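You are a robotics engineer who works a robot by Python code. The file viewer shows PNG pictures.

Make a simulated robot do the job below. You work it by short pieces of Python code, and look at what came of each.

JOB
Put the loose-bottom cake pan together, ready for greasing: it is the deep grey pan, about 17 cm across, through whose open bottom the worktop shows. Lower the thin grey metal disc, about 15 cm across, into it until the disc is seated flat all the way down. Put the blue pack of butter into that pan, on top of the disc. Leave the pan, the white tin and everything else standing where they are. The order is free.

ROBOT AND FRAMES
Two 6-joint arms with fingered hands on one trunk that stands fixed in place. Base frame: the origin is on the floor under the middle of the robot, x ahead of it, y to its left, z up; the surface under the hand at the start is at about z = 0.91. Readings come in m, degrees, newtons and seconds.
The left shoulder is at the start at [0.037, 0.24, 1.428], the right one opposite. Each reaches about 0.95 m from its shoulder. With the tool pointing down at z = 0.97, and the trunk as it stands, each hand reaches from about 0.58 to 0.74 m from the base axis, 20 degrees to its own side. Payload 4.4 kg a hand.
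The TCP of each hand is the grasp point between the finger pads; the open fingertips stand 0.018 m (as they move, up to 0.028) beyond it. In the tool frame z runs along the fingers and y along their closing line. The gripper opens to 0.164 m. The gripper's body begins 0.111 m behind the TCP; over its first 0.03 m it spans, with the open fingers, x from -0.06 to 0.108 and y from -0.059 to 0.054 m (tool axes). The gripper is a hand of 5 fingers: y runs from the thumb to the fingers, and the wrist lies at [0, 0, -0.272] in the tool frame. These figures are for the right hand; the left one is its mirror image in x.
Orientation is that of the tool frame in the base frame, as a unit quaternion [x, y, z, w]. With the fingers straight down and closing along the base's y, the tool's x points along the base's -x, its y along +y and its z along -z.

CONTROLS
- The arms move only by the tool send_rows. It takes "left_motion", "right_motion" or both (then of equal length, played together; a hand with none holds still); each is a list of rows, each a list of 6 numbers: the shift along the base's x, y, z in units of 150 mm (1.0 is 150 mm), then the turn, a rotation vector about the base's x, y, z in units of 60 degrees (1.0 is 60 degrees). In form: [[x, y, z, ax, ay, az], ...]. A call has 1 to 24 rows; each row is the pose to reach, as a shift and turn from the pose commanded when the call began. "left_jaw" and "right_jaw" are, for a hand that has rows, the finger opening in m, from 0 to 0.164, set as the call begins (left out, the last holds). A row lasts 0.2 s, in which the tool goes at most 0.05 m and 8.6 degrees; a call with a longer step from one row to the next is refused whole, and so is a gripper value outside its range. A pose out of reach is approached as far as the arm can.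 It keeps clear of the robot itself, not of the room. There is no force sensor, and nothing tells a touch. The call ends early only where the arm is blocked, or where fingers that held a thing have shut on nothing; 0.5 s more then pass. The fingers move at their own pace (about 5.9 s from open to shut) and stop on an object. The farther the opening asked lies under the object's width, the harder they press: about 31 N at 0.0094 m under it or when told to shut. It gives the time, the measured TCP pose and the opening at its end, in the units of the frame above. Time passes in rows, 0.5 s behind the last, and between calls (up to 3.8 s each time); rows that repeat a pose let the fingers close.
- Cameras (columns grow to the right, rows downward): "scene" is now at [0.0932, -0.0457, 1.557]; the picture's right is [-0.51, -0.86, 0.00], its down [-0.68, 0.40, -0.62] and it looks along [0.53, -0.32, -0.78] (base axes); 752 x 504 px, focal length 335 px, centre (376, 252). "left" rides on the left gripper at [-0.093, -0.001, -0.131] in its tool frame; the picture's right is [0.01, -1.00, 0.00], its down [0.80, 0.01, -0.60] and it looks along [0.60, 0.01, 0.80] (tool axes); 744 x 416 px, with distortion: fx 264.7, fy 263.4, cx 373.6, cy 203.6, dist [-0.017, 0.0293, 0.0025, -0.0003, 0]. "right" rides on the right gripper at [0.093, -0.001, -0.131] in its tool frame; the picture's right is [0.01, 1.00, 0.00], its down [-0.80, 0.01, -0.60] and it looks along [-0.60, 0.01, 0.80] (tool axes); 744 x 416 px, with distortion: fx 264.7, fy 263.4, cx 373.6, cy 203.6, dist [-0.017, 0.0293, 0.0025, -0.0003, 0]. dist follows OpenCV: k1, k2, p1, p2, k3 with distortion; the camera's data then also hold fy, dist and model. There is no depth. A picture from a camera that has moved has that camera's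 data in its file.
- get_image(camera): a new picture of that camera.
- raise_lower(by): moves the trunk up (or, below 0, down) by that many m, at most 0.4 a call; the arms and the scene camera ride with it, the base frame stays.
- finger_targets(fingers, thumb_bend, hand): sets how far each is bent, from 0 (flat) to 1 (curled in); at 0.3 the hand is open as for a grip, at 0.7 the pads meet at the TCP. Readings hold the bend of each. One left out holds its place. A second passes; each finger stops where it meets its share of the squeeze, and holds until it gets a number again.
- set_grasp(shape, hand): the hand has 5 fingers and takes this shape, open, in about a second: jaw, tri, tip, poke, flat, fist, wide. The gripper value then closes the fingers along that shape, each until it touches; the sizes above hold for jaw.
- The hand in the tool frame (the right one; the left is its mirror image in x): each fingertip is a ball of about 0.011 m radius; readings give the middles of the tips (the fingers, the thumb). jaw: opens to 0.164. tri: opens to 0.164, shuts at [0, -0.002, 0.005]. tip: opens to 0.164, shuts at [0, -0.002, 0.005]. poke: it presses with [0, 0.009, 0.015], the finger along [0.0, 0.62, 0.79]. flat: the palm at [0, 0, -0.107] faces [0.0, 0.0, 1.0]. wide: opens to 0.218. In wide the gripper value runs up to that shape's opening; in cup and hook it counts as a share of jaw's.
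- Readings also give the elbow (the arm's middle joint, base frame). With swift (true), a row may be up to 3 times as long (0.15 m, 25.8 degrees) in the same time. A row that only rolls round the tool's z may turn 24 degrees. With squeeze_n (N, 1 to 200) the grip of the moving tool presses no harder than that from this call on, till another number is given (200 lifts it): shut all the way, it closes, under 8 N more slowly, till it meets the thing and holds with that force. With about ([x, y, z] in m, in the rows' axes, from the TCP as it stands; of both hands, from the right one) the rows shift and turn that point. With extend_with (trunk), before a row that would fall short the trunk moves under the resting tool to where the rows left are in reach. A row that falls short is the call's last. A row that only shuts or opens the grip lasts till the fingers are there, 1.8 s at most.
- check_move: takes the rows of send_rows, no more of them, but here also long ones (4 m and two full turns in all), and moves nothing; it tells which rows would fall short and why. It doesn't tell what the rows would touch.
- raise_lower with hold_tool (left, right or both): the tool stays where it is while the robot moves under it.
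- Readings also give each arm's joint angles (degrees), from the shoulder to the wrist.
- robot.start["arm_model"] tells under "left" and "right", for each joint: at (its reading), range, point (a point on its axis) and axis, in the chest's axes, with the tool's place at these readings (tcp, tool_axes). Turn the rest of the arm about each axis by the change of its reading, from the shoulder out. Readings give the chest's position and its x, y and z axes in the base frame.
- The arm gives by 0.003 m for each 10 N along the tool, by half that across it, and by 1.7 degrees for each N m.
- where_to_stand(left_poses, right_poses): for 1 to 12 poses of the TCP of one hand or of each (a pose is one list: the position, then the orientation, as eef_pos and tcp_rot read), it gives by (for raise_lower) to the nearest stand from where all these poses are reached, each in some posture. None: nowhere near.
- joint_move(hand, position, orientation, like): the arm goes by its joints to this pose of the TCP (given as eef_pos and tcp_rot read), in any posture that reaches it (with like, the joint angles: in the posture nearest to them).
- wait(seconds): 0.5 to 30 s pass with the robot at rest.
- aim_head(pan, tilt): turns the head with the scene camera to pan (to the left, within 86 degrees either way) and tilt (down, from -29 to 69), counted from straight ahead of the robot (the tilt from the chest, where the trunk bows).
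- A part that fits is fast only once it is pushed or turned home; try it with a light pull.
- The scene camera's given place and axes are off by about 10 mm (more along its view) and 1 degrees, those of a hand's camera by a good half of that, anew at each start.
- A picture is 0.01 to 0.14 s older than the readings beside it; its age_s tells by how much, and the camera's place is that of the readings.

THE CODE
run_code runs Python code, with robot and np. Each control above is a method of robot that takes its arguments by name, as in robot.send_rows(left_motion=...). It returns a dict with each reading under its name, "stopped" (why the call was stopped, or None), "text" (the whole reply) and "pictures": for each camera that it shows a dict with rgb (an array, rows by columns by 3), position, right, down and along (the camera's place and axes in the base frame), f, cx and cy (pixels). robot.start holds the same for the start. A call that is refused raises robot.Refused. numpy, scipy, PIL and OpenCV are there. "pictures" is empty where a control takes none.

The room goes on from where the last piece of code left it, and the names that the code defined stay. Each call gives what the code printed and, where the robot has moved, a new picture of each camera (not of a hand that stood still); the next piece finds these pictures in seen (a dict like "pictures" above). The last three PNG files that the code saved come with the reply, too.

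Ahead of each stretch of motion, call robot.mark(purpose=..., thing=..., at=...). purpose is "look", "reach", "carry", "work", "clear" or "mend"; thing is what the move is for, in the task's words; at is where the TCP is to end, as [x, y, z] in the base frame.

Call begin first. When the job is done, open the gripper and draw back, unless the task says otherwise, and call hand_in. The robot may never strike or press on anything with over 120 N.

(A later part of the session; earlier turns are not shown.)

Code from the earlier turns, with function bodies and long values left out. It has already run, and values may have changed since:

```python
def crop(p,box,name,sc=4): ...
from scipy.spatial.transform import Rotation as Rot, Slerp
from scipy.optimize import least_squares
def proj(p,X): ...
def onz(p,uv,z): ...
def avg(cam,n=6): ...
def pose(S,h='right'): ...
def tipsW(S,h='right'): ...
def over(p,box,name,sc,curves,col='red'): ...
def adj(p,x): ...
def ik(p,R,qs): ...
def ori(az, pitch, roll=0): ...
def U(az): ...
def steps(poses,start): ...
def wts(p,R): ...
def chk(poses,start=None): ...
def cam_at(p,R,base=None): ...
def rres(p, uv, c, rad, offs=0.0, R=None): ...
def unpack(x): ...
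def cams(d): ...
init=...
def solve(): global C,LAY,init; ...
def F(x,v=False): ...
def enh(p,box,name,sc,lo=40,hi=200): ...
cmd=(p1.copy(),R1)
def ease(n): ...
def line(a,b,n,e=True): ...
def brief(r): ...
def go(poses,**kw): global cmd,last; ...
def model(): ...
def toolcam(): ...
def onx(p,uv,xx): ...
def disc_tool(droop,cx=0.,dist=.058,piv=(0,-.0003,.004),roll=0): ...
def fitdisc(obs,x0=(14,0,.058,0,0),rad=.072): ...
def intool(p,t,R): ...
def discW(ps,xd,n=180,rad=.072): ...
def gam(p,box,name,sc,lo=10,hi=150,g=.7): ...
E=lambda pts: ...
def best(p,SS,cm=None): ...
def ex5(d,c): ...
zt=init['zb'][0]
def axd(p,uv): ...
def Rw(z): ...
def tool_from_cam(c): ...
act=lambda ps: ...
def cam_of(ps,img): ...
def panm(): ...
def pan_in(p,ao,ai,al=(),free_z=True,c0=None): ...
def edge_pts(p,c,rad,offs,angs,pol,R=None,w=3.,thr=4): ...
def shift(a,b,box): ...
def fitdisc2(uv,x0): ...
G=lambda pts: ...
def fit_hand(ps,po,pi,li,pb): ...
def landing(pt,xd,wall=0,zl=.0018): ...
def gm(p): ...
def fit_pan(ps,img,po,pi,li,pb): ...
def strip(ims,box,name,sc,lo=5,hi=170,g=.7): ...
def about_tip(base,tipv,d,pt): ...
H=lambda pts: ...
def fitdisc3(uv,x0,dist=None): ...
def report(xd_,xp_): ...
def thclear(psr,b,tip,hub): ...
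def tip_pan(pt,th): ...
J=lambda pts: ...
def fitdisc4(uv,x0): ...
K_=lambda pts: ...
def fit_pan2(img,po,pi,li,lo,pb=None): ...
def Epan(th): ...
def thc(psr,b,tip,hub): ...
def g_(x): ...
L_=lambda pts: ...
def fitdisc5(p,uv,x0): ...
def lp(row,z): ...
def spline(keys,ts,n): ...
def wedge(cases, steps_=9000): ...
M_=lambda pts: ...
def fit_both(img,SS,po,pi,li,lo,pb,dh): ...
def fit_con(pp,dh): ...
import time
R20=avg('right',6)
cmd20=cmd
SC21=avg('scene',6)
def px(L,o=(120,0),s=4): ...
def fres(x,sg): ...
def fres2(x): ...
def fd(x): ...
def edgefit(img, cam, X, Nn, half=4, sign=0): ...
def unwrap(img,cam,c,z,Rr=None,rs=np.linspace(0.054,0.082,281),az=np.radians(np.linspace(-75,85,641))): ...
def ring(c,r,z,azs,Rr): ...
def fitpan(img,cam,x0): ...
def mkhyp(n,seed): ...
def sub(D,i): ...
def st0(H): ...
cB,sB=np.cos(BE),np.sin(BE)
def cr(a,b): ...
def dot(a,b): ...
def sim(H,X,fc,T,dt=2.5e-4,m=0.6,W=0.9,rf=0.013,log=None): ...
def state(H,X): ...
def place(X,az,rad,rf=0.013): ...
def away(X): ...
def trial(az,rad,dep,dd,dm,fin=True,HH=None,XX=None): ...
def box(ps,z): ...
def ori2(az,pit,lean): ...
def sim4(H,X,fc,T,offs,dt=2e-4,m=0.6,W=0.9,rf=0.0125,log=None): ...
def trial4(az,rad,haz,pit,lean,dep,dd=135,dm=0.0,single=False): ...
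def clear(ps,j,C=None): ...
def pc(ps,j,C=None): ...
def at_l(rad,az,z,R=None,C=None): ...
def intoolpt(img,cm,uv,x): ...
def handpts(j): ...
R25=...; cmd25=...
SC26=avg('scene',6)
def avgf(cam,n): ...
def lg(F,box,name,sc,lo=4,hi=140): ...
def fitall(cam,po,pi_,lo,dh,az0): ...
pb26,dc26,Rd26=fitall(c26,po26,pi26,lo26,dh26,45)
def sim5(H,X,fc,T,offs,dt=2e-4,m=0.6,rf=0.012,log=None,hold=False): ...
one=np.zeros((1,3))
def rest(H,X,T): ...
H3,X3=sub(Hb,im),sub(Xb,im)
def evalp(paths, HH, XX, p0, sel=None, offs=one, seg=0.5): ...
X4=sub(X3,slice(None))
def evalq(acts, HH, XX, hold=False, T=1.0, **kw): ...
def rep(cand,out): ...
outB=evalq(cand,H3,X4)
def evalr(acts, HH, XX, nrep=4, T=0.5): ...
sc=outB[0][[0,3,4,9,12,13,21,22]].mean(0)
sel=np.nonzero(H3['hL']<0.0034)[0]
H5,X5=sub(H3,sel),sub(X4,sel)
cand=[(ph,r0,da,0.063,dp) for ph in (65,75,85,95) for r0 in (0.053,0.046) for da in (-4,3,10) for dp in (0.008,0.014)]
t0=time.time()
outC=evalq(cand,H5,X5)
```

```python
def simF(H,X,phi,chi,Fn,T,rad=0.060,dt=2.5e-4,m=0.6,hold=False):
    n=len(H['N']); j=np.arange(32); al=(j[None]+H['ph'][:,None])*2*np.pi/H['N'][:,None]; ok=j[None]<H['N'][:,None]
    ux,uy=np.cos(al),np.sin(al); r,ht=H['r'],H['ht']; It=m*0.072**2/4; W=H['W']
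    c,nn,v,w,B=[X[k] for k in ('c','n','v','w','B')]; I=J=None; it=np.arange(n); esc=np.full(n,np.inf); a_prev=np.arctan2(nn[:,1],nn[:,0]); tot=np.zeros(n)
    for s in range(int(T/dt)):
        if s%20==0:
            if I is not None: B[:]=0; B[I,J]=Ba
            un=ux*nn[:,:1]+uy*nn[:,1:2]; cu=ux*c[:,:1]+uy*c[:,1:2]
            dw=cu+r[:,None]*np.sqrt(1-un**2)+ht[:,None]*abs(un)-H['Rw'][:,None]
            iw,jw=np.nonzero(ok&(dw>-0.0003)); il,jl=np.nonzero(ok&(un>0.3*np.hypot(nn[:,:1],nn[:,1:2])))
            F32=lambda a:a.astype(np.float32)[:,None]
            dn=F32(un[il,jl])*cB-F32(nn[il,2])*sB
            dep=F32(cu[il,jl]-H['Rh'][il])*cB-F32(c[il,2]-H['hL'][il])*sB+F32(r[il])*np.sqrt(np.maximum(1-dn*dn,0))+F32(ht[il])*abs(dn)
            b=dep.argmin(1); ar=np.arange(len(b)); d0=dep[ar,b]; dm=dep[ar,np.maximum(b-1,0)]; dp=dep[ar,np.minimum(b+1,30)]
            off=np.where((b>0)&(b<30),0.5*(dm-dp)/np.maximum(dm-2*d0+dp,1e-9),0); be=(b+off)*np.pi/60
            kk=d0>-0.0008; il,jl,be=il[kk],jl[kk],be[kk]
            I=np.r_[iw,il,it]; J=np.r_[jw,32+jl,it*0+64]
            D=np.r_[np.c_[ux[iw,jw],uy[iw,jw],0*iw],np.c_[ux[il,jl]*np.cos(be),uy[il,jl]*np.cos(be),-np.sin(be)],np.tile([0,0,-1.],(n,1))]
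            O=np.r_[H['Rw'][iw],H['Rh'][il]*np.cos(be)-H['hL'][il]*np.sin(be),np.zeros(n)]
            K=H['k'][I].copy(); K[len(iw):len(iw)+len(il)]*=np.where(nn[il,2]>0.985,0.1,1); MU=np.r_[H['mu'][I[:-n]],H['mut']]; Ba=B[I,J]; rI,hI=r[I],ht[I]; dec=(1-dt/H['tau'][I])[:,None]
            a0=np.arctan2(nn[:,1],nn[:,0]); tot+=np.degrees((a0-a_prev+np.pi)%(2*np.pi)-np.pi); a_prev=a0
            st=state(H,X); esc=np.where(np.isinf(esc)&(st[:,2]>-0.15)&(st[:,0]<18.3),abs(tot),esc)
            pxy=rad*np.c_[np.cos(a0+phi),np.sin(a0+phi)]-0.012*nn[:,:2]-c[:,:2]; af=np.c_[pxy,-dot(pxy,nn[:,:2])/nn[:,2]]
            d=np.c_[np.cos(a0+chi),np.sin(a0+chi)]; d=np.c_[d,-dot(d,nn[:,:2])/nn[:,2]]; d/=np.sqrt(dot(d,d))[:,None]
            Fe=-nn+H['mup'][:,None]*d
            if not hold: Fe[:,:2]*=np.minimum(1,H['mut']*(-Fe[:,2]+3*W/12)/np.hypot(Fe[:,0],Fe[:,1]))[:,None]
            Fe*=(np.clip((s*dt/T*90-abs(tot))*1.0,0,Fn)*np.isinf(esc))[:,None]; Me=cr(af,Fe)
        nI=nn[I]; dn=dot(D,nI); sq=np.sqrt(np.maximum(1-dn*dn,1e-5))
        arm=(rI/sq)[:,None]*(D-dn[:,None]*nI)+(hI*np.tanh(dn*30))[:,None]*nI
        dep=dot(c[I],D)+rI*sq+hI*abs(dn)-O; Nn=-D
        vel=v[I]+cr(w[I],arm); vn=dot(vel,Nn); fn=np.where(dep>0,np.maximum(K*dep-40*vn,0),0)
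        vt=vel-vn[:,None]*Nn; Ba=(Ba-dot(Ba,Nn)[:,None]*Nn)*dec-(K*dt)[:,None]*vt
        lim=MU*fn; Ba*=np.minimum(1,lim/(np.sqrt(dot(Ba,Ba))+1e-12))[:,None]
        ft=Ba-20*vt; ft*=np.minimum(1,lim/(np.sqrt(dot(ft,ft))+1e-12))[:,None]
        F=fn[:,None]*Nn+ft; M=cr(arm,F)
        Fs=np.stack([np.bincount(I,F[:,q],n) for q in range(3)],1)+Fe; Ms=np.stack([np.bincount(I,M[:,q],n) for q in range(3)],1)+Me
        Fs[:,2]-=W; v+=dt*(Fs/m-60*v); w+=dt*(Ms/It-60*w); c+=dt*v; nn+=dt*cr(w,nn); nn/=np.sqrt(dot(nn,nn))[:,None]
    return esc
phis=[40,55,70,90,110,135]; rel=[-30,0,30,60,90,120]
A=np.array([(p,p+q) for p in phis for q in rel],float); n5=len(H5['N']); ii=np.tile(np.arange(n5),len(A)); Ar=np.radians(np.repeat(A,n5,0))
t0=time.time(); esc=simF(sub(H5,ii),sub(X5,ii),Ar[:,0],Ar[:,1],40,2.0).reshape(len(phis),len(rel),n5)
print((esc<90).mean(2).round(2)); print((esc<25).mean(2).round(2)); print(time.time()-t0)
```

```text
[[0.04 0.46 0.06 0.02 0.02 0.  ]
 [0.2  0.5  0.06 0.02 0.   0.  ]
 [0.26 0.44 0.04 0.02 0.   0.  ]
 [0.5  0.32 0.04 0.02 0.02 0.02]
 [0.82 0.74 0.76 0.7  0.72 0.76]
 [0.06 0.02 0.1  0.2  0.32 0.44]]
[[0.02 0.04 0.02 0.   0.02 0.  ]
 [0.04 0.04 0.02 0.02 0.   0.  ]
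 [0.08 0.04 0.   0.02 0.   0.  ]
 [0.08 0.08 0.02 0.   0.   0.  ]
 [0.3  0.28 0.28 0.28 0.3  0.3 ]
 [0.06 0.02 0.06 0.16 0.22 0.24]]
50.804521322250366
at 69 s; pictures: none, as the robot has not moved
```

```python
def evals(acts,HH,XX,T=2.0,**kw):
    # act: (phi, rad0, d_az, rad1, depth0, depth1)
    A=np.array(acts,float); n=len(HH['N']); ii=np.tile(np.arange(n),len(A)); H=sub(HH,ii); X=sub(XX,ii); A=np.repeat(A,n,0)
    P0,u=place(X,A[:,0],A[:,1],0.012); a0=np.arctan2(P0[:,1],P0[:,0])
    def fc(t):
        s=min(t/T,1); a=a0+np.radians(A[:,2])*s; r=A[:,1]+(A[:,3]-A[:,1])*s; up=np.clip((t-T)/0.3,0,1)
        return np.c_[r*np.cos(a),r*np.sin(a),P0[:,2]-A[:,4]*min(s/0.15,1)-(A[:,5]-A[:,4])*s+up*(A[:,5]+0.02)]
    Fm=sim5(H,X,fc,T,one,**kw); sa=state(H,X); sim5(H,X,lambda t:fc(t+T),0.5,one,**kw); sb=state(H,X)
    m=len(acts); return (sb[:,0]<15).reshape(m,-1),Fm.reshape(m,-1),sa.reshape(m,-1,3),np.linalg.norm(X['sl'],axis=1).reshape(m,-1)
cand=[(ph,rr,70,rr,0.002,0.002) for ph in (90,98,106,114,122) for rr in (0.0625,0.058,0.054)]+[(120,0.0625,60,0.0625,0.002,0.012),(120,0.056,50,0.0625,0.003,0.016),(115,0.054,40,0.0625,0.003,0.016),(130,0.0625,40,0.0625,0.004,0.018),(110,0.052,30,0.0625,0.003,0.018)]
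t0=time.time(); outD=evals(cand,H5,X5); rep(cand,outD); print(time.time()-t0, outD[0].any(0).mean())
```

```text
(90, 0.0625, 70, 0.0625, 0.002, 0.002) ok 0.00 F 4 [20.2 88.2 -2.2] slide 16.6
(90, 0.058, 70, 0.058, 0.002, 0.002) ok 0.00 F 5 [20.  47.4 -2.2] slide 46.2
(90, 0.054, 70, 0.054, 0.002, 0.002) ok 0.00 F 6 [20.  43.7 -2.1] slide 47.6
(98, 0.0625, 70, 0.0625, 0.002, 0.002) ok 0.00 F 5 [20.  46.6 -2. ] slide 47.1
(98, 0.058, 70, 0.058, 0.002, 0.002) ok 0.00 F 6 [20.  42.1 -2.1] slide 47.1
(98, 0.054, 70, 0.054, 0.002, 0.002) ok 0.00 F 7 [19.9 39.3 -2.1] slide 47.4
(106, 0.0625, 70, 0.0625, 0.002, 0.002) ok 0.20 F 6 [19.5 39.4 -1.5] slide 45.3
(106, 0.058, 70, 0.058, 0.002, 0.002) ok 0.12 F 7 [19.7 39.5 -1.9] slide 45.9
(106, 0.054, 70, 0.054, 0.002, 0.002) ok 0.06 F 7 [19.8 38.5 -2. ] slide 43.4
(114, 0.0625, 70, 0.0625, 0.002, 0.002) ok 0.20 F 7 [19.5 38.5 -1.7] slide 42.1
(114, 0.058, 70, 0.058, 0.002, 0.002) ok 0.18 F 8 [19.5 38.4 -1.8] slide 39.0
(114, 0.054, 70, 0.054, 0.002, 0.002) ok 0.06 F 8 [19.6 38.4 -1.8] slide 36.9
(122, 0.0625, 70, 0.0625, 0.002, 0.002) ok 0.08 F 8 [19.5 38.4 -1.8] slide 35.8
(122, 0.058, 70, 0.058, 0.002, 0.002) ok 0.04 F 8 [19.7 38.3 -1.9] slide 33.2
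(122, 0.054, 70, 0.054, 0.002, 0.002) ok 0.02 F 8 [19.7 37.8 -1.9] slide 31.0
(120, 0.0625, 60, 0.0625, 0.002, 0.012) ok 0.48 F 20 [18.1 39.8 -0.4] slide 39.5
(120, 0.056, 50, 0.0625, 0.003, 0.016) ok 0.32 F 24 [19.1 40.9 -1.5] slide 31.5
(115, 0.054, 40, 0.0625, 0.003, 0.016) ok 0.26 F 24 [19.6 50.3 -2. ] slide 22.8
(130, 0.0625, 40, 0.0625, 0.004, 0.018) ok 0.52 F 24 [ 2.4 40.7 -0. ] slide 23.5
(110, 0.052, 30, 0.0625, 0.003, 0.018) ok 0.16 F 24 [ 19.8 103.3  -2. ] slide 13.9
48.09471583366394 0.66
at 69 s; pictures: none, as the robot has not moved
```

```python
def evalseq(seqs,HH,XX,T=0.7):
    n=len(HH['N']); m=len(seqs); ii=np.tile(np.arange(n),m); H=sub(HH,ii); X=sub(XX,ii); AA=np.repeat(np.array(seqs,float),n,0)
    done=np.zeros(len(ii),bool); out=[]
    for k in range(AA.shape[1]):
        A=AA[:,k]; X['sl'][:]=0
        P0,u=place(X,A[:,0],A[:,1],0.012); a0=np.arctan2(P0[:,1],P0[:,0])
        def fc(t):
            s=min(t/T,1); a=a0+np.radians(A[:,2])*s; r=A[:,1]+(0.063-A[:,1])*s; up=np.clip((t-T-0.1)/0.25,0,1)
            return np.c_[r*np.cos(a),r*np.sin(a),P0[:,2]-A[:,3]*s+up*(A[:,3]+0.005)+done*0.1]
        Fm=sim5(H,X,fc,T+0.5,one); sb=state(H,X); act_=~done; done|=sb[:,0]<16
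        md=lambda v,msk:np.nanmedian(np.where(msk,v,np.nan).reshape(m,-1),1)
        out.append((done.reshape(m,-1).mean(1),md(Fm,act_),md(sb[:,1],~done),md(np.linalg.norm(X['sl'],axis=1),act_)*1000))
    o=np.array(out)
    for i,a in enumerate(seqs): print(a[:2],o[:,0,i].round(2),'F',o[:,1,i].round(0),'az',o[:,2,i].round(0),'sl',o[:,3,i].round(0))
    return done.reshape(m,-1)
w_=(78,0.051,2,0.016)
seqs=[[(112,0.0625,6,0.009),w_,w_,w_],[(125,0.0625,9,0.016),w_,w_,w_],[(108,0.0625,2,0.007)]*4,[(100,0.057,2,0.008)]*4,[w_]*4,[(100,0.054,4,0.016)]*4,[(115,0.0625,5,0.011)]*4,[(110,0.057,5,0.014)]*4,[(90,0.052,1,0.018)]*4,[(120,0.060,7,0.016)]*4,[(112,0.057,6,0.022),w_,(125,0.0625,9,0.016),w_]]
t0=time.time(); dq=evalseq(seqs,H3,X4); print(time.time()-t0,dq.any(0).mean())
```

```text
[(112, 0.0625, 6, 0.009), (78, 0.051, 2, 0.016)] [0.11 0.72 0.79 0.8 ] F [11.  8. 10. 10.] az [  62.  102.  143. -148.] sl [1. 0. 0. 0.]
[(125, 0.0625, 9, 0.016), (78, 0.051, 2, 0.016)] [0.41 0.87 0.89 0.9 ] F [21. 16. 29. 38.] az [ 82.  78.  41. -36.] sl [1. 0. 0. 0.]
[(108, 0.0625, 2, 0.007), (108, 0.0625, 2, 0.007)] [0.13 0.31 0.46 0.57] F [10. 11. 14. 16.] az [46. 53. 43. 42.] sl [0. 0. 0. 0.]
[(100, 0.057, 2, 0.008), (100, 0.057, 2, 0.008)] [0.18 0.39 0.54 0.59] F [9. 7. 6. 8.] az [ 57.  78.  99. 122.] sl [1. 0. 0. 0.]
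[(78, 0.051, 2, 0.016), (78, 0.051, 2, 0.016)] [0.64 0.69 0.74 0.74] F [11. 10. 10. 10.] az [  81.  125.  167. -147.] sl [0. 0. 0. 0.]
[(100, 0.054, 4, 0.016), (100, 0.054, 4, 0.016)] [0.41 0.64 0.66 0.67] F [14. 12. 18. 21.] az [  83.  124.   42. -112.] sl [1. 1. 3. 3.]
[(115, 0.0625, 5, 0.011), (115, 0.0625, 5, 0.011)] [0.2  0.56 0.69 0.77] F [15.  7. 21. 26.] az [65. 47. 43. 40.] sl [0. 0. 1. 3.]
[(110, 0.057, 5, 0.014), (110, 0.057, 5, 0.014)] [0.31 0.56 0.77 0.8 ] F [17. 12. 15. 34.] az [ 77. 118.  42.  38.] sl [1. 1. 1. 6.]
[(90, 0.052, 1, 0.018), (90, 0.052, 1, 0.018)] [0.59 0.67 0.69 0.69] F [12. 10. 13.  9.] az [  87.  134. -165. -120.] sl [0. 0. 0. 0.]
[(120, 0.06, 7, 0.016), (120, 0.06, 7, 0.016)] [0.36 0.62 0.74 0.82] F [21. 26. 34. 38.] az [82. 44. 41. 41.] sl [0. 1. 2. 5.]
[(112, 0.057, 6, 0.022), (78, 0.051, 2, 0.016)] [0.52 0.8  0.93 0.93] F [20.  9. 16. 38.] az [103.  73.  44.  42.] sl [0. 0. 1. 3.]
85.75614333152771 1.0
at 69 s; pictures: none, as the robot has not moved
```

```python
Cn=np.array([0.5930,-0.5528])   # pan centre in commanded coordinates
n26=Rd26.apply([0,0,1])
def zc(rad,az,dc=None,nd=None):
    dc=dc26 if dc is None else dc; nd=n26 if nd is None else nd
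    xy=Cn+rad*U(az)[:2]+[0.0004,0.0003]; return dc[2]+(0.012-(xy-dc[:2])@nd[:2])/nd[2]+0.0006
print(zc(0.0625,86.5),zc(0.050,113),zc(0.063,115))
s26=adj(SC26,init['xs']); print('tin lid',onz(s26,[(369.8,153.8)],1.039))
for jw in (0.043,0.047):
  lf=np.array([-0.043,0.0115+jw/2,0.0075])
  for o_ in [(-114,95,11),(-114,100,11),(-112,100,13),(-117,100,11),(-110,98,14)]:
    RB=ori2(*o_); print(jw,o_)
    pc(at_l(0.048,113,zc(0.048,113)+0.004,RB),jw); pc(at_l(0.0635,115,zc(0.05,113)-0.017,RB),jw)
```

```text
0.9325944489366585 0.9429916067969639 0.9428141062754365
tin lid [[ 0.6976 -0.3791  1.039 ]]
0.043 (-114, 95, 11)
[ 0.6243 -0.4964  0.9655] {'index': 4, 'little': 15, 'lit_up': 15, 'thumb': 7, 'pan': 4, 'tin': 18, 'egg': 114, 'table': 24}
[ 0.6162 -0.483   0.9444] {'index': 9, 'little': -3, 'lit_up': -3, 'thumb': 16, 'pan': -3, 'tin': 16, 'egg': 112, 'table': 3}
0.043 (-114, 100, 11)
[ 0.6236 -0.498   0.9682] {'index': 5, 'little': 15, 'lit_up': 15, 'thumb': 3, 'pan': 3, 'tin': 25, 'egg': 108, 'table': 24}
[ 0.6155 -0.4846  0.9471] {'index': 10, 'little': -2, 'lit_up': -2, 'thumb': 14, 'pan': -2, 'tin': 22, 'egg': 106, 'table': 3}
0.043 (-112, 100, 13)
[ 0.6226 -0.4963  0.9696] {'index': 4, 'little': 14, 'lit_up': 14, 'thumb': 4, 'pan': 4, 'tin': 26, 'egg': 108, 'table': 24}
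[ 0.6145 -0.4829  0.9484] {'index': 8, 'little': -3, 'lit_up': -3, 'thumb': 16, 'pan': -3, 'tin': 24, 'egg': 106, 'table': 3}
0.043 (-117, 100, 11)
[ 0.6241 -0.5006  0.9682] {'index': 8, 'little': 13, 'lit_up': 13, 'thumb': 1, 'pan': 1, 'tin': 25, 'egg': 108, 'table': 24}
[ 0.616  -0.4872  0.9471] {'index': 13, 'little': -4, 'lit_up': -4, 'thumb': 12, 'pan': -4, 'tin': 21, 'egg': 107, 'table': 3}
0.043 (-110, 98, 14)
[ 0.6221 -0.4939  0.9692] {'index': 3, 'little': 14, 'lit_up': 14, 'thumb': 6, 'pan': 3, 'tin': 25, 'egg': 109, 'table': 24}
[ 0.614  -0.4805  0.9481] {'index': 6, 'little': -3, 'lit_up': -3, 'thumb': 18, 'pan': -3, 'tin': 24, 'egg': 107, 'table': 3}
0.047 (-114, 95, 11)
[ 0.6251 -0.4946  0.9657] {'index': 4, 'little': 15, 'lit_up': 15, 'thumb': 11, 'pan': 4, 'tin': 15, 'egg': 115, 'table': 24}
[ 0.617  -0.4812  0.9445] {'index': 9, 'little': -3, 'lit_up': -3, 'thumb': 20, 'pan': -3, 'tin': 13, 'egg': 113, 'table': 3}
0.047 (-114, 100, 11)
[ 0.6244 -0.4962  0.9685] {'index': 5, 'little': 15, 'lit_up': 15, 'thumb': 6, 'pan': 5, 'tin': 22, 'egg': 109, 'table': 24}
[ 0.6163 -0.4828  0.9474] {'index': 10, 'little': -2, 'lit_up': -2, 'thumb': 18, 'pan': -2, 'tin': 19, 'egg': 107, 'table': 3}
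0.047 (-112, 100, 13)
[ 0.6233 -0.4945  0.9699] {'index': 4, 'little': 14, 'lit_up': 14, 'thumb': 7, 'pan': 4, 'tin': 23, 'egg': 109, 'table': 24}
[ 0.6153 -0.4811  0.9488] {'index': 8, 'little': -3, 'lit_up': -3, 'thumb': 20, 'pan': -3, 'tin': 22, 'egg': 107, 'table': 3}
0.047 (-117, 100, 11)
[ 0.625  -0.4988  0.9685] {'index': 8, 'little': 13, 'lit_up': 13, 'thumb': 5, 'pan': 5, 'tin': 22, 'egg': 110, 'table': 24}
[ 0.6169 -0.4855  0.9474] {'index': 13, 'little': -4, 'lit_up': -4, 'thumb': 16, 'pan': -4, 'tin': 18, 'egg': 108, 'table': 3}
0.047 (-110, 98, 14)
[ 0.6228 -0.492   0.9695] {'index': 3, 'little': 14, 'lit_up': 14, 'thumb': 10, 'pan': 3, 'tin': 22, 'egg': 110, 'table': 24}
[ 0.6147 -0.4786  0.9484] {'index': 6, 'little': -3, 'lit_up': -3, 'thumb': 22, 'pan': -3, 'tin': 22, 'egg': 108, 'table': 3}
at 69 s; pictures: none, as the robot has not moved
```

```python
jw=0.047; lf=np.array([-0.043,0.0115+jw/2,0.0075]); RB=ori2(-113,100,12)
kH=at_l(0.057,90,0.941,ori2(-138,96,11.2)); kI=at_l(0.0475,112.5,0.9475,RB); kJ=at_l(0.0635,115,0.9262,RB)
pa=spline([cmd,kH,kI],[0,1.5,5],5); pb_=line(kI,kJ,7,False)
cl=[clear(ps,jw) for ps in pa]; mn={k:round(min(c[k] for c in cl)*1000) for k in cl[0]}; print(mn,steps(pa+pb_,cmd))
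txt=chk(pa+pb_,cmd); print(txt)
if mn['pan']>=0 and mn['tin']>10 and txt.startswith('every row'):
    robot.mark(purpose='work',thing='thin grey metal disc',at=[float(x) for x in kJ[0]])
    S27=go(pa+pb_)
    R27=avg('right',2); SC27=avg('scene',6); cmd27=cmd; F27=avgf('right',12)
    print(tipsW(S27)); im27=lg(F27,(330,0,730,340),'r.png',4)
    strip([SC26,SC27],(350,110,500,230),'s.png',6,5,230,0.8)
```

```text
{'index': 4, 'little': 4, 'lit_up': 4, 'thumb': 7, 'pan': 4, 'tin': 13, 'egg': 109, 'table': 16} (np.float64(0.008670146286964225), np.float64(7.2043469672547955))
every row is in reach
right fingertips at the last pose, as now bent (base frame): [[0.642, -0.531, 0.944], [0.617, -0.519, 0.938], [0.592, -0.507, 0.933], [0.566, -0.495, 0.927], [0.631, -0.448, 0.952]]
t 71.9 stopped None
  right_eef_pos [0.6143, -0.4828, 0.9491]
  right_tcp_rot [0.969, -0.206, 0.117, -0.066]
  right_gripper_width 0.0462
  right_bend [0.59, 0.59]
  right_fingertips [[0.0423, 0.0353, 0.0071], [0.0137, 0.0347, 0.007], [-0.0149, 0.0347, 0.007], [-0.0432, 0.0346, 0.0072], [-0.0007, -0.038, 0.0025]]
  right_joint angles [28.6, 38.5, 0.0, 65.6, 41.9, -83.3, 107.4]
  err [-0.0015 -0.0009  0.0008] [0.2514 0.211  0.0911]
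[[ 0.6401 -0.5318  0.9445]
 [ 0.6149 -0.5194  0.939 ]
 [ 0.5895 -0.5075  0.9333]
 [ 0.5645 -0.4957  0.9274]
 [ 0.6289 -0.4479  0.9532]]
at 72 s; pictures: scene, right, r.png, s.png
```

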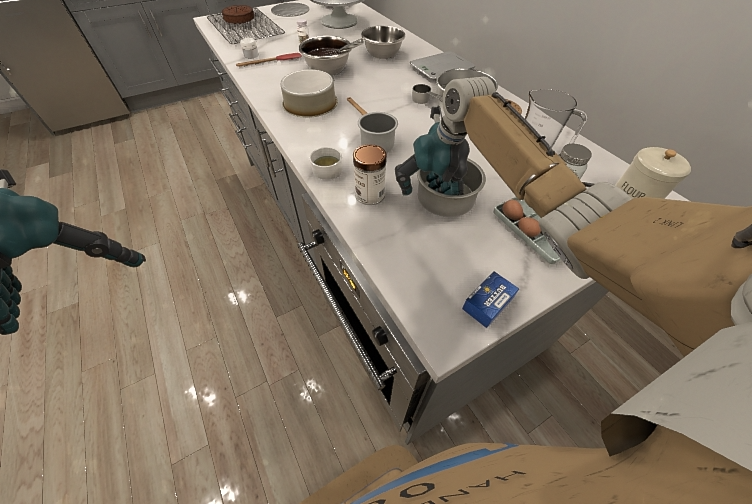

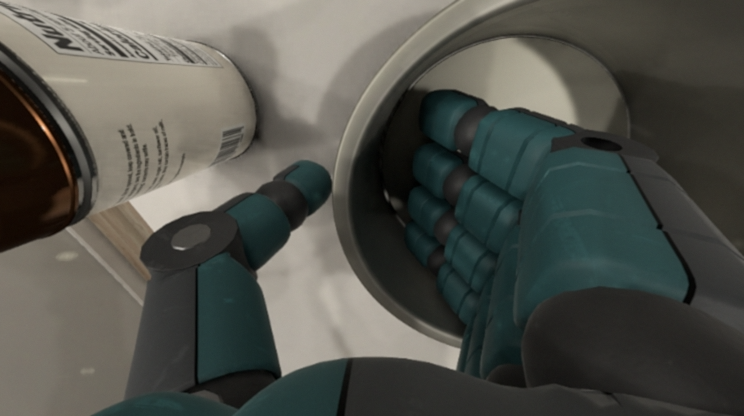

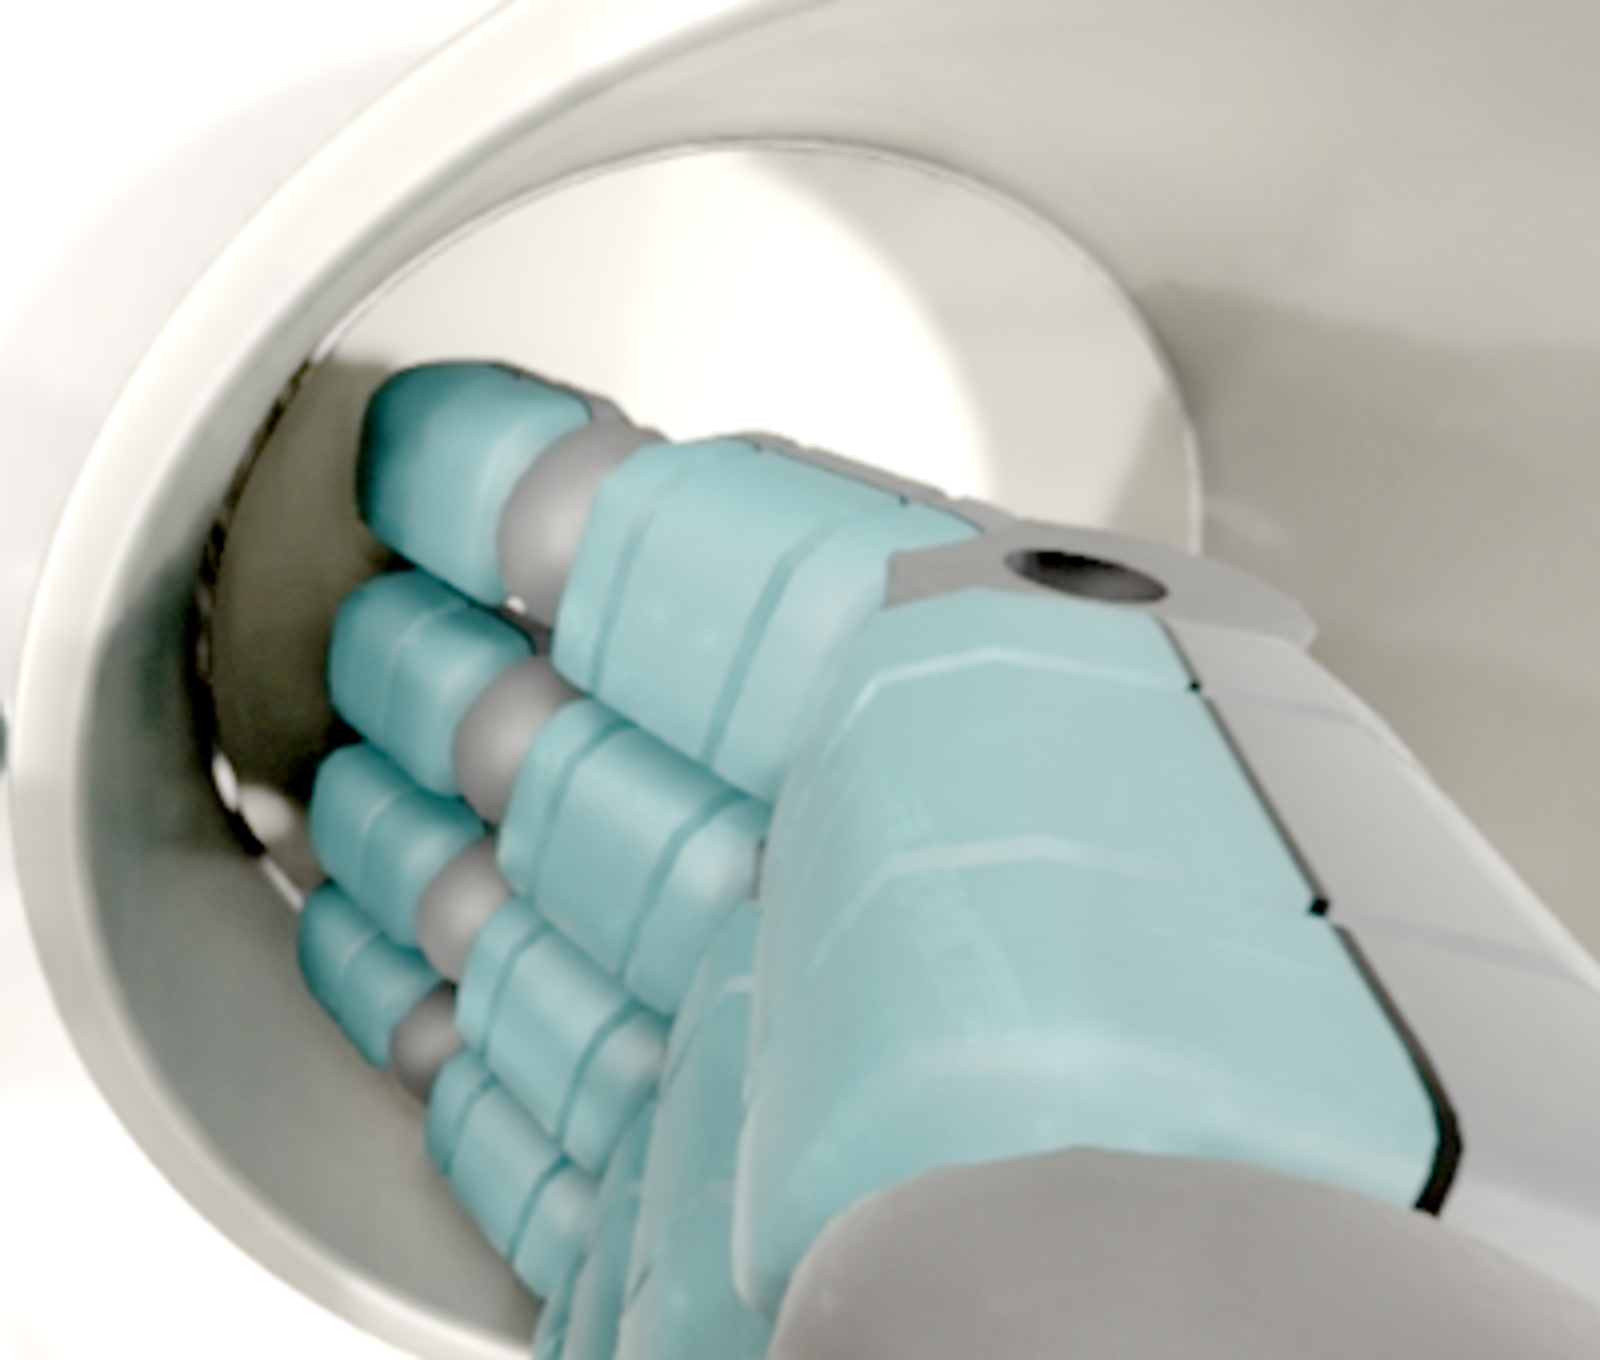

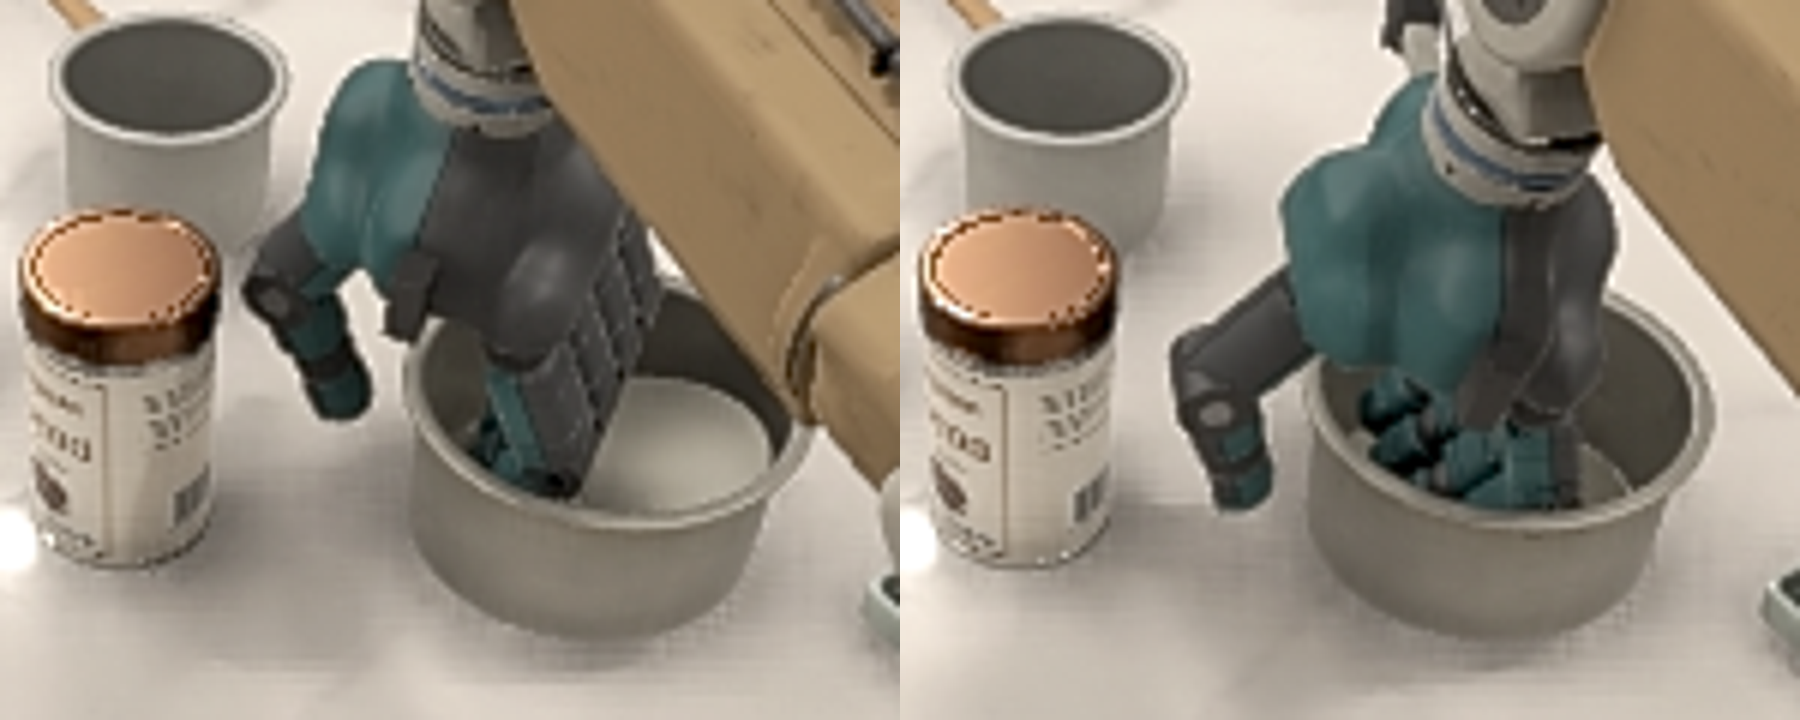

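```python
o=(330,0)
dh27=px([(1188,540),(1186,470),(1165,390),(1120,310),(1050,240),(960,185),(860,155),(760,150),(660,160),(560,190),(460,240),(370,310),(300,390),(250,480),(220,570),(212,660),(228,750),(268,845),(302,888)],o)
po27=px([(510,0),(420,72),(320,170),(220,280),(130,400),(55,545),(14,690),(10,810),(35,940),(95,1070),(185,1190),(300,1290),(420,1358)],o)
pi27=px([(830,0),(700,38),(580,100),(460,180),(340,285),(235,400),(155,520),(100,650),(76,780),(88,910),(140,1040),(230,1160),(350,1265),(480,1330)],o)
lo27=px([(1202,520),(1190,420),(1140,315),(1060,232),(960,173),(860,143),(760,137),(660,148),(560,180),(460,228),(360,305),(200,600),(205,730),(255,855)],o)
c27=cam_of((pose(S27)[0],act(cmd27)[1]),R27)
pb27,dc27,Rd27=fitall(c27,po27,pi27,lo27,dh27,80)
crop(gm(SC21),(450,260,530,340),'s.png',12)
crop(gm(R20),(0,60,190,240),'r.png',6)
```

```text
pan [ 0.5923 -0.5526  0.9115] 1.34 [0.2 0.4 0.3 0.3 0.7 1.2 1.2 1.3 0.7 0.9 0.6 0.7 0.3 0.3]
disc [ 0.001  -0.001   0.0013] tilt 0.6 low az 12.0 low rad 0.0726 z 0.0006 high rad 0.0710 z 0.0020 maxrad 0.0732 0.16
at 72 s; pictures: s.png, r.png
```

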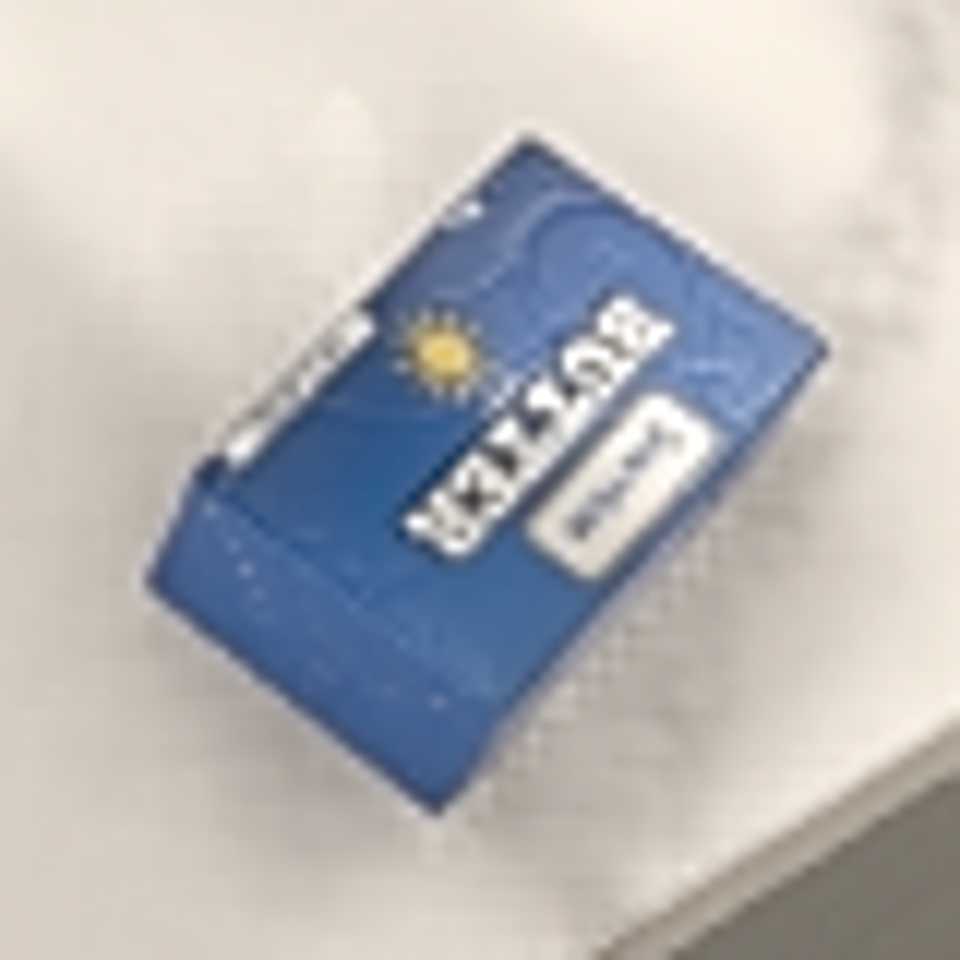

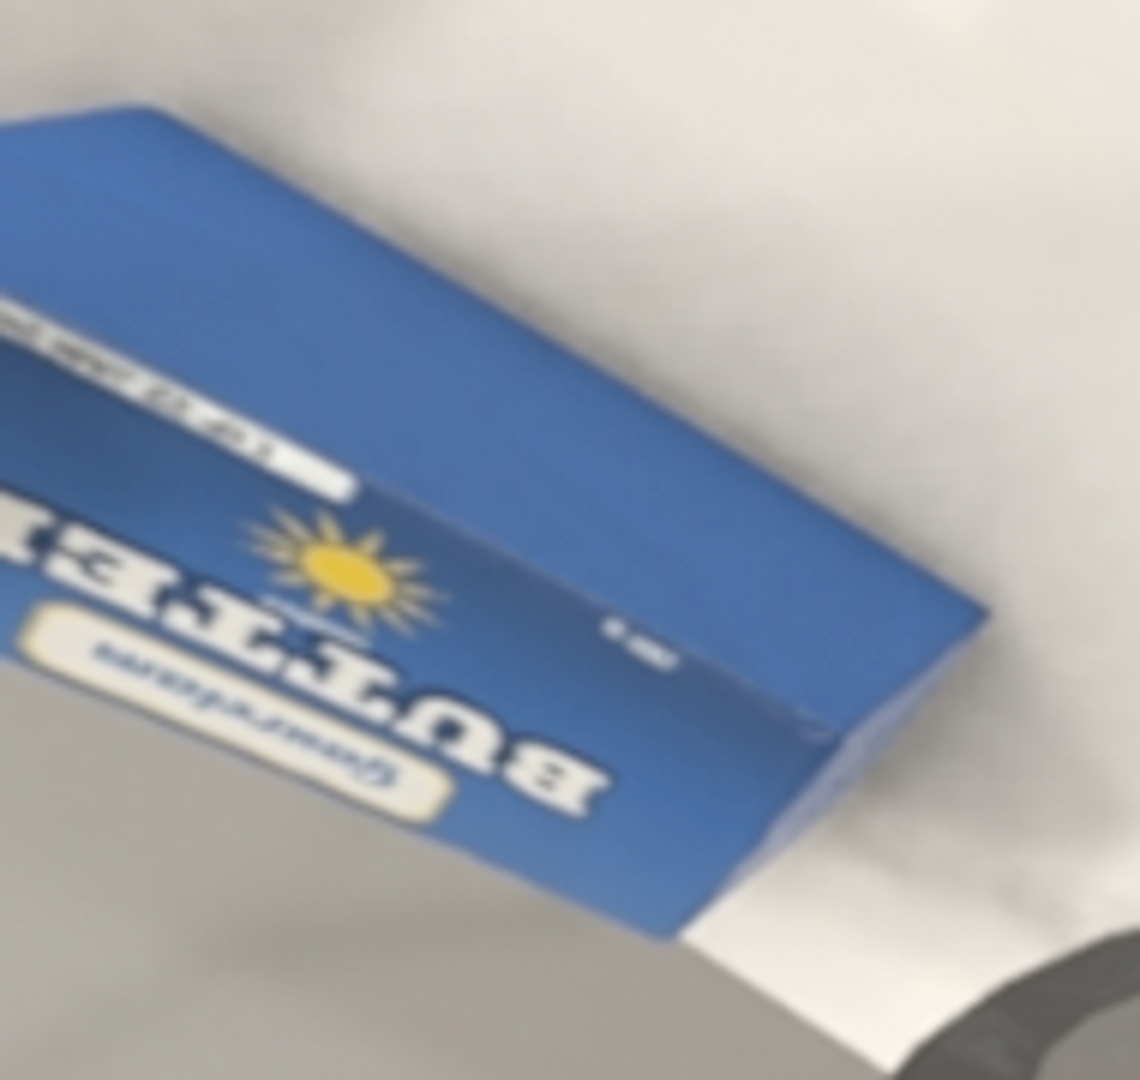

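```python
s21=adj(SC21,init['xs']); c20=cam_of(act(cmd20),R20)
us=px([(528,130),(834,350),(196,470),(142,582),(438,820)],(450,260),12); ks=np.array([(1,-1,1),(-1,-1,1),(1,1,1),(1,1,0),(-1,1,0)])
uh=px([(145,101),(995,612),(832,745),(668,944)],(0,60),6); kh=np.array([(1,1,0),(1,-1,0),(1,-1,1),(-1,-1,1)])
def bpts(x,k): return np.array([x[0],x[1],zt])+Rot.from_euler('z',x[2]).apply(k*[x[3]/2,x[4]/2,x[5]])
def fb(x): return np.r_[(proj(s21,bpts(x,ks))-us).ravel()*2,(proj(c20,bpts(x,kh)+x[6:9])-uh).ravel()*0.7,x[6:9]/0.003]
sb_=least_squares(fb,[0.287,-0.43,0.25,0.062,0.097,0.04,0,0,0],x_scale=0.001); xb=sb_.x; print(xb,np.degrees(xb[2]),sb_.fun.round(1))
crop(gm(R25),(120,70,680,380),'r.png',3)
print(intoolpt(R25,cmd25,[(191,236),(140,252),(238,230),(332,182),(305,160),(275,178),(232,200)],0.015))
```

```text
[ 0.2907 -0.4302  0.2462  0.0602  0.097   0.0383  0.0007  0.0002 -0.0008] 14.106536337184327 [ 0.2  0.4 -0.  -0.6 -0.5  0.2  0.2  0.2  0.1 -0.2  0.1  0.1 -0.1  0.2  0.7 -0.6 -0.8  0.4  0.2  0.1 -0.3]
[[ 0.015  -0.0685 -0.0547]
 [ 0.015  -0.0815 -0.0626]
 [ 0.015  -0.0523 -0.0512]
 [ 0.015  -0.0199 -0.0161]
 [ 0.015  -0.0377  0.0063]
 [ 0.015  -0.049  -0.013 ]
 [ 0.015  -0.0627 -0.0318]]
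at 72 s; pictures: r.png
```

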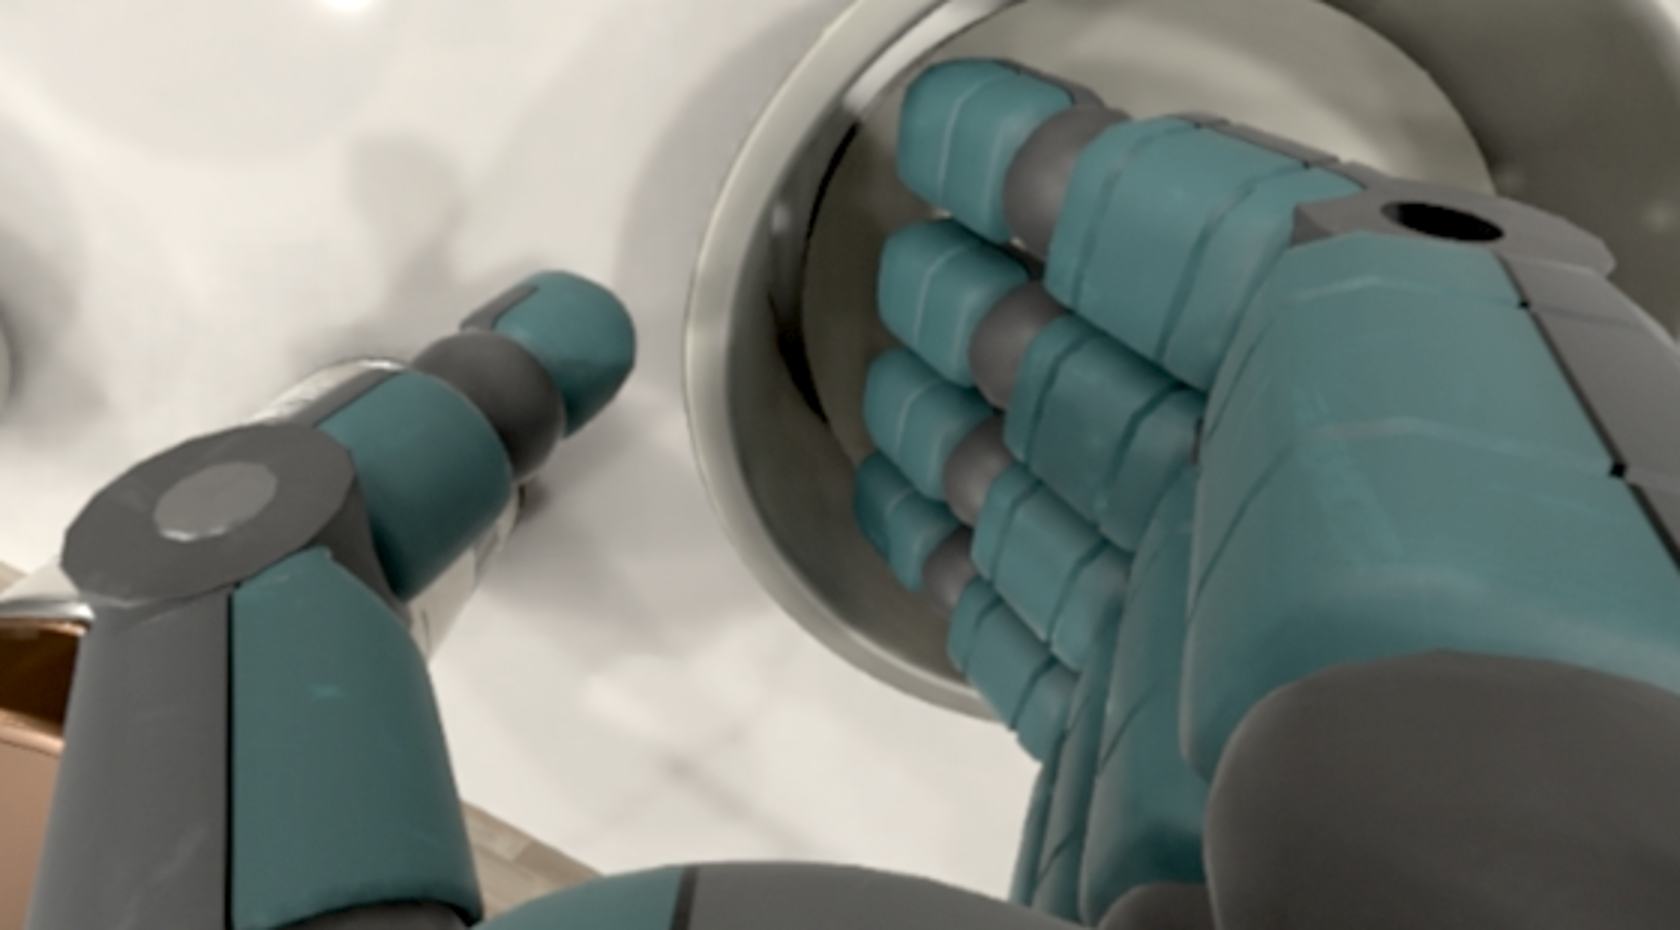

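```python
Cn=np.array([0.5925,-0.5526])
RG_=ori(14.1,86); jo=0.086
gB=(np.array([xb[0],xb[1],0.9485])+0.0005*U(14.1),RG_)
k1=at_l(0.057,113,0.965,ori2(-112,99,11)); k2=at_l(0.058,116,1.018,ori2(-104,96,9))
k3=(np.array([0.46,-0.455,1.05]),ori2(-45,90,4)); k4=(gB[0]+[0.012,-0.001,0.058],ori(7,86)); k5=(gB[0]+[-0.002,0,0.036],RG_)
posesB=spline([cmd,k1,k2,k3,k4,k5],[0,3,6,14,21.5,24],24)
print(steps(posesB,cmd)); print(chk(posesB,cmd))
for i,ps in enumerate(posesB[:13]): pc(ps,min(jo,0.047+0.028*(0.2*(i+1)+0.25)))
for az in (14,-10,-28):
  for z in (1.05,0.965):
    print(az,z,ik(np.r_[Cn-0.004*U(az)[:2],z],ori(az,86),np.array([30,45,0,50,44,-97,0.])))
```

```text
(np.float64(0.026003991572571963), np.float64(7.465950201802237))
every row is in reach
right fingertips at the last pose, as now bent (base frame): [[0.313, -0.38, 0.98], [0.32, -0.408, 0.98], [0.327, -0.435, 0.98], [0.334, -0.463, 0.98], [0.253, -0.439, 0.979]]
[ 0.6182 -0.4843  0.9595] {'index': 11, 'little': 3, 'lit_up': 3, 'thumb': 22, 'pan': 3, 'tin': 16, 'egg': 108, 'table': 14}
[ 0.6196 -0.4853  0.9721] {'index': 11, 'little': 9, 'lit_up': 9, 'thumb': 21, 'pan': 9, 'tin': 14, 'egg': 112, 'table': 27}
[ 0.6201 -0.4856  0.9859] {'index': 12, 'little': 13, 'lit_up': 13, 'thumb': 23, 'pan': 12, 'tin': 14, 'egg': 118, 'table': 40}
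[ 0.6194 -0.4843  1.0043] {'index': 13, 'little': 17, 'lit_up': 21, 'thumb': 32, 'pan': 13, 'tin': 18, 'egg': 127, 'table': 60}
[ 0.6176 -0.4812  1.0243] {'index': 26, 'little': 22, 'lit_up': 37, 'thumb': 46, 'pan': 22, 'tin': 21, 'egg': 137, 'table': 81}
[ 0.6152 -0.4781  1.0357] {'index': 36, 'little': 30, 'lit_up': 48, 'thumb': 57, 'pan': 30, 'tin': 24, 'egg': 141, 'table': 93}
[ 0.6087 -0.4754  1.0391] {'index': 38, 'little': 35, 'lit_up': 53, 'thumb': 59, 'pan': 35, 'tin': 35, 'egg': 140, 'table': 98}
[ 0.5955 -0.4727  1.0421] {'index': 42, 'little': 36, 'lit_up': 56, 'thumb': 61, 'pan': 36, 'tin': 53, 'egg': 135, 'table': 102}
[ 0.5771 -0.4698  1.0445] {'index': 47, 'little': 34, 'lit_up': 55, 'thumb': 65, 'pan': 34, 'tin': 76, 'egg': 130, 'table': 105}
[ 0.5551 -0.4669  1.0465] {'index': 49, 'little': 32, 'lit_up': 55, 'thumb': 73, 'pan': 32, 'tin': 102, 'egg': 124, 'table': 109}
[ 0.5308 -0.464   1.0481] {'index': 48, 'little': 33, 'lit_up': 57, 'thumb': 84, 'pan': 33, 'tin': 105, 'egg': 119, 'table': 111}
[ 0.5059 -0.461   1.0491] {'index': 45, 'little': 38, 'lit_up': 60, 'thumb': 99, 'pan': 38, 'tin': 113, 'egg': 116, 'table': 114}
[ 0.4818 -0.458   1.0498] {'index': 45, 'little': 47, 'lit_up': 66, 'thumb': 117, 'pan': 42, 'tin': 123, 'egg': 115, 'table': 115}
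14 1.05 (array([ 41.0009,  45.9375,   0.    ,  54.839 ,  40.3615, -99.6692, -26.6256]), np.float64(7.928298326122322e-13))
14 0.965 (array([ 39.6152,  41.3127,   0.    ,  45.1916,  36.888 , -89.01  , -30.7292]), np.float64(1.6392981418847262e-11))
-10 1.05 (array([  40.3142,   45.3989,    0.    ,   56.973 ,   38.7094, -100.0805,   -1.5256]), np.float64(2.240882070158173e-09))
-10 0.965 (array([ 38.6549,  40.7675,   0.    ,  47.7628,  35.1591, -89.4797,  -5.238 ]), np.float64(3.673172072425352e-14))
-28 1.05 (array([  40.441 ,   44.7767,    0.    ,   57.5267,   37.0101, -100.5969,   16.8505]), np.float64(1.3971636022651936e-14))
-28 0.965 (array([ 38.6905,  40.19  ,   0.    ,  48.4137,  33.4692, -89.9219,  13.4205]), np.float64(2.5461491179617168e-12))
at 72 s; pictures: scene
```

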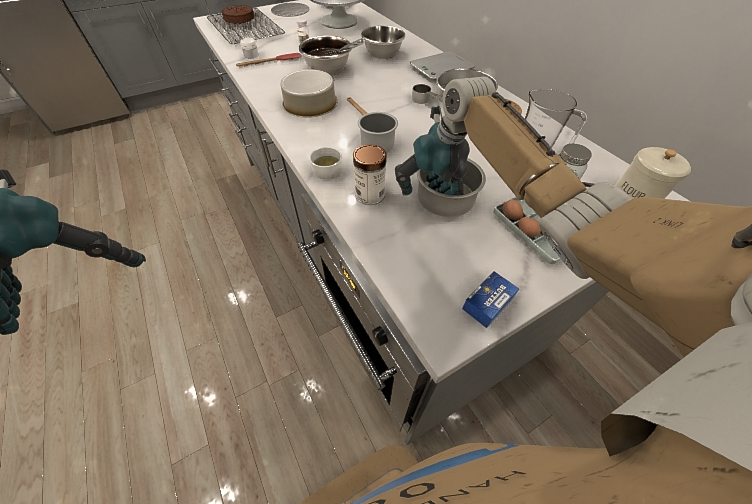

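```python
k1=(k1[0]+0.004*U(-113),k1[1]); k2=(k2[0]+0.005*U(-113),k2[1])
posesB=spline([cmd,k1,k2,k3,k4,k5],[0,3,6,14,21.5,24],24)
robot.mark(purpose='reach',thing='blue pack of butter',at=[float(x) for x in k5[0]])
S28=go(posesB,right_jaw=0.082)
R28=avg('right',3); SC28=avg('scene',6); cmd28=cmd
c28=cam_of((pose(S28)[0],act(cmd28)[1]),R28)
def bedges(x):
    L=[]
    for z in (0,1):
        cs=[(1,1,z),(1,-1,z),(-1,-1,z),(-1,1,z),(1,1,z)]
        for a,b in zip(cs,cs[1:]): L+=[np.array(a)+(np.array(b)-a)*t for t in np.linspace(0,1,20)]
    return bpts(x,np.array(L))
over(gm(c28),(200,0,560,280),'r.png',4,[bedges(xb)])
strip([SC21,SC28],(350,110,500,230),'s.png',6,5,230,0.8)
```

```text
t 77.0 stopped None
  right_eef_pos [0.2878, -0.4294, 0.9861]
  right_tcp_rot [0.615, 0.788, 0.03, 0.02]
  right_gripper_width 0.0812
  right_bend [0.5, 0.5]
  right_fingertips [[0.0428, 0.0518, 0.0071], [0.0134, 0.0523, 0.0076], [-0.0139, 0.0514, 0.0066], [-0.0429, 0.0524, 0.0066], [0.0, -0.0553, 0.0034]]
  right_joint angles [-19.5, 67.0, 0.0, 128.2, 60.4, -84.0, 15.0]
  err [-0.0014  0.0007  0.0016] [ 0.3281 -0.0415 -0.0302]
at 77 s; pictures: scene, right, r.png, s.png
```

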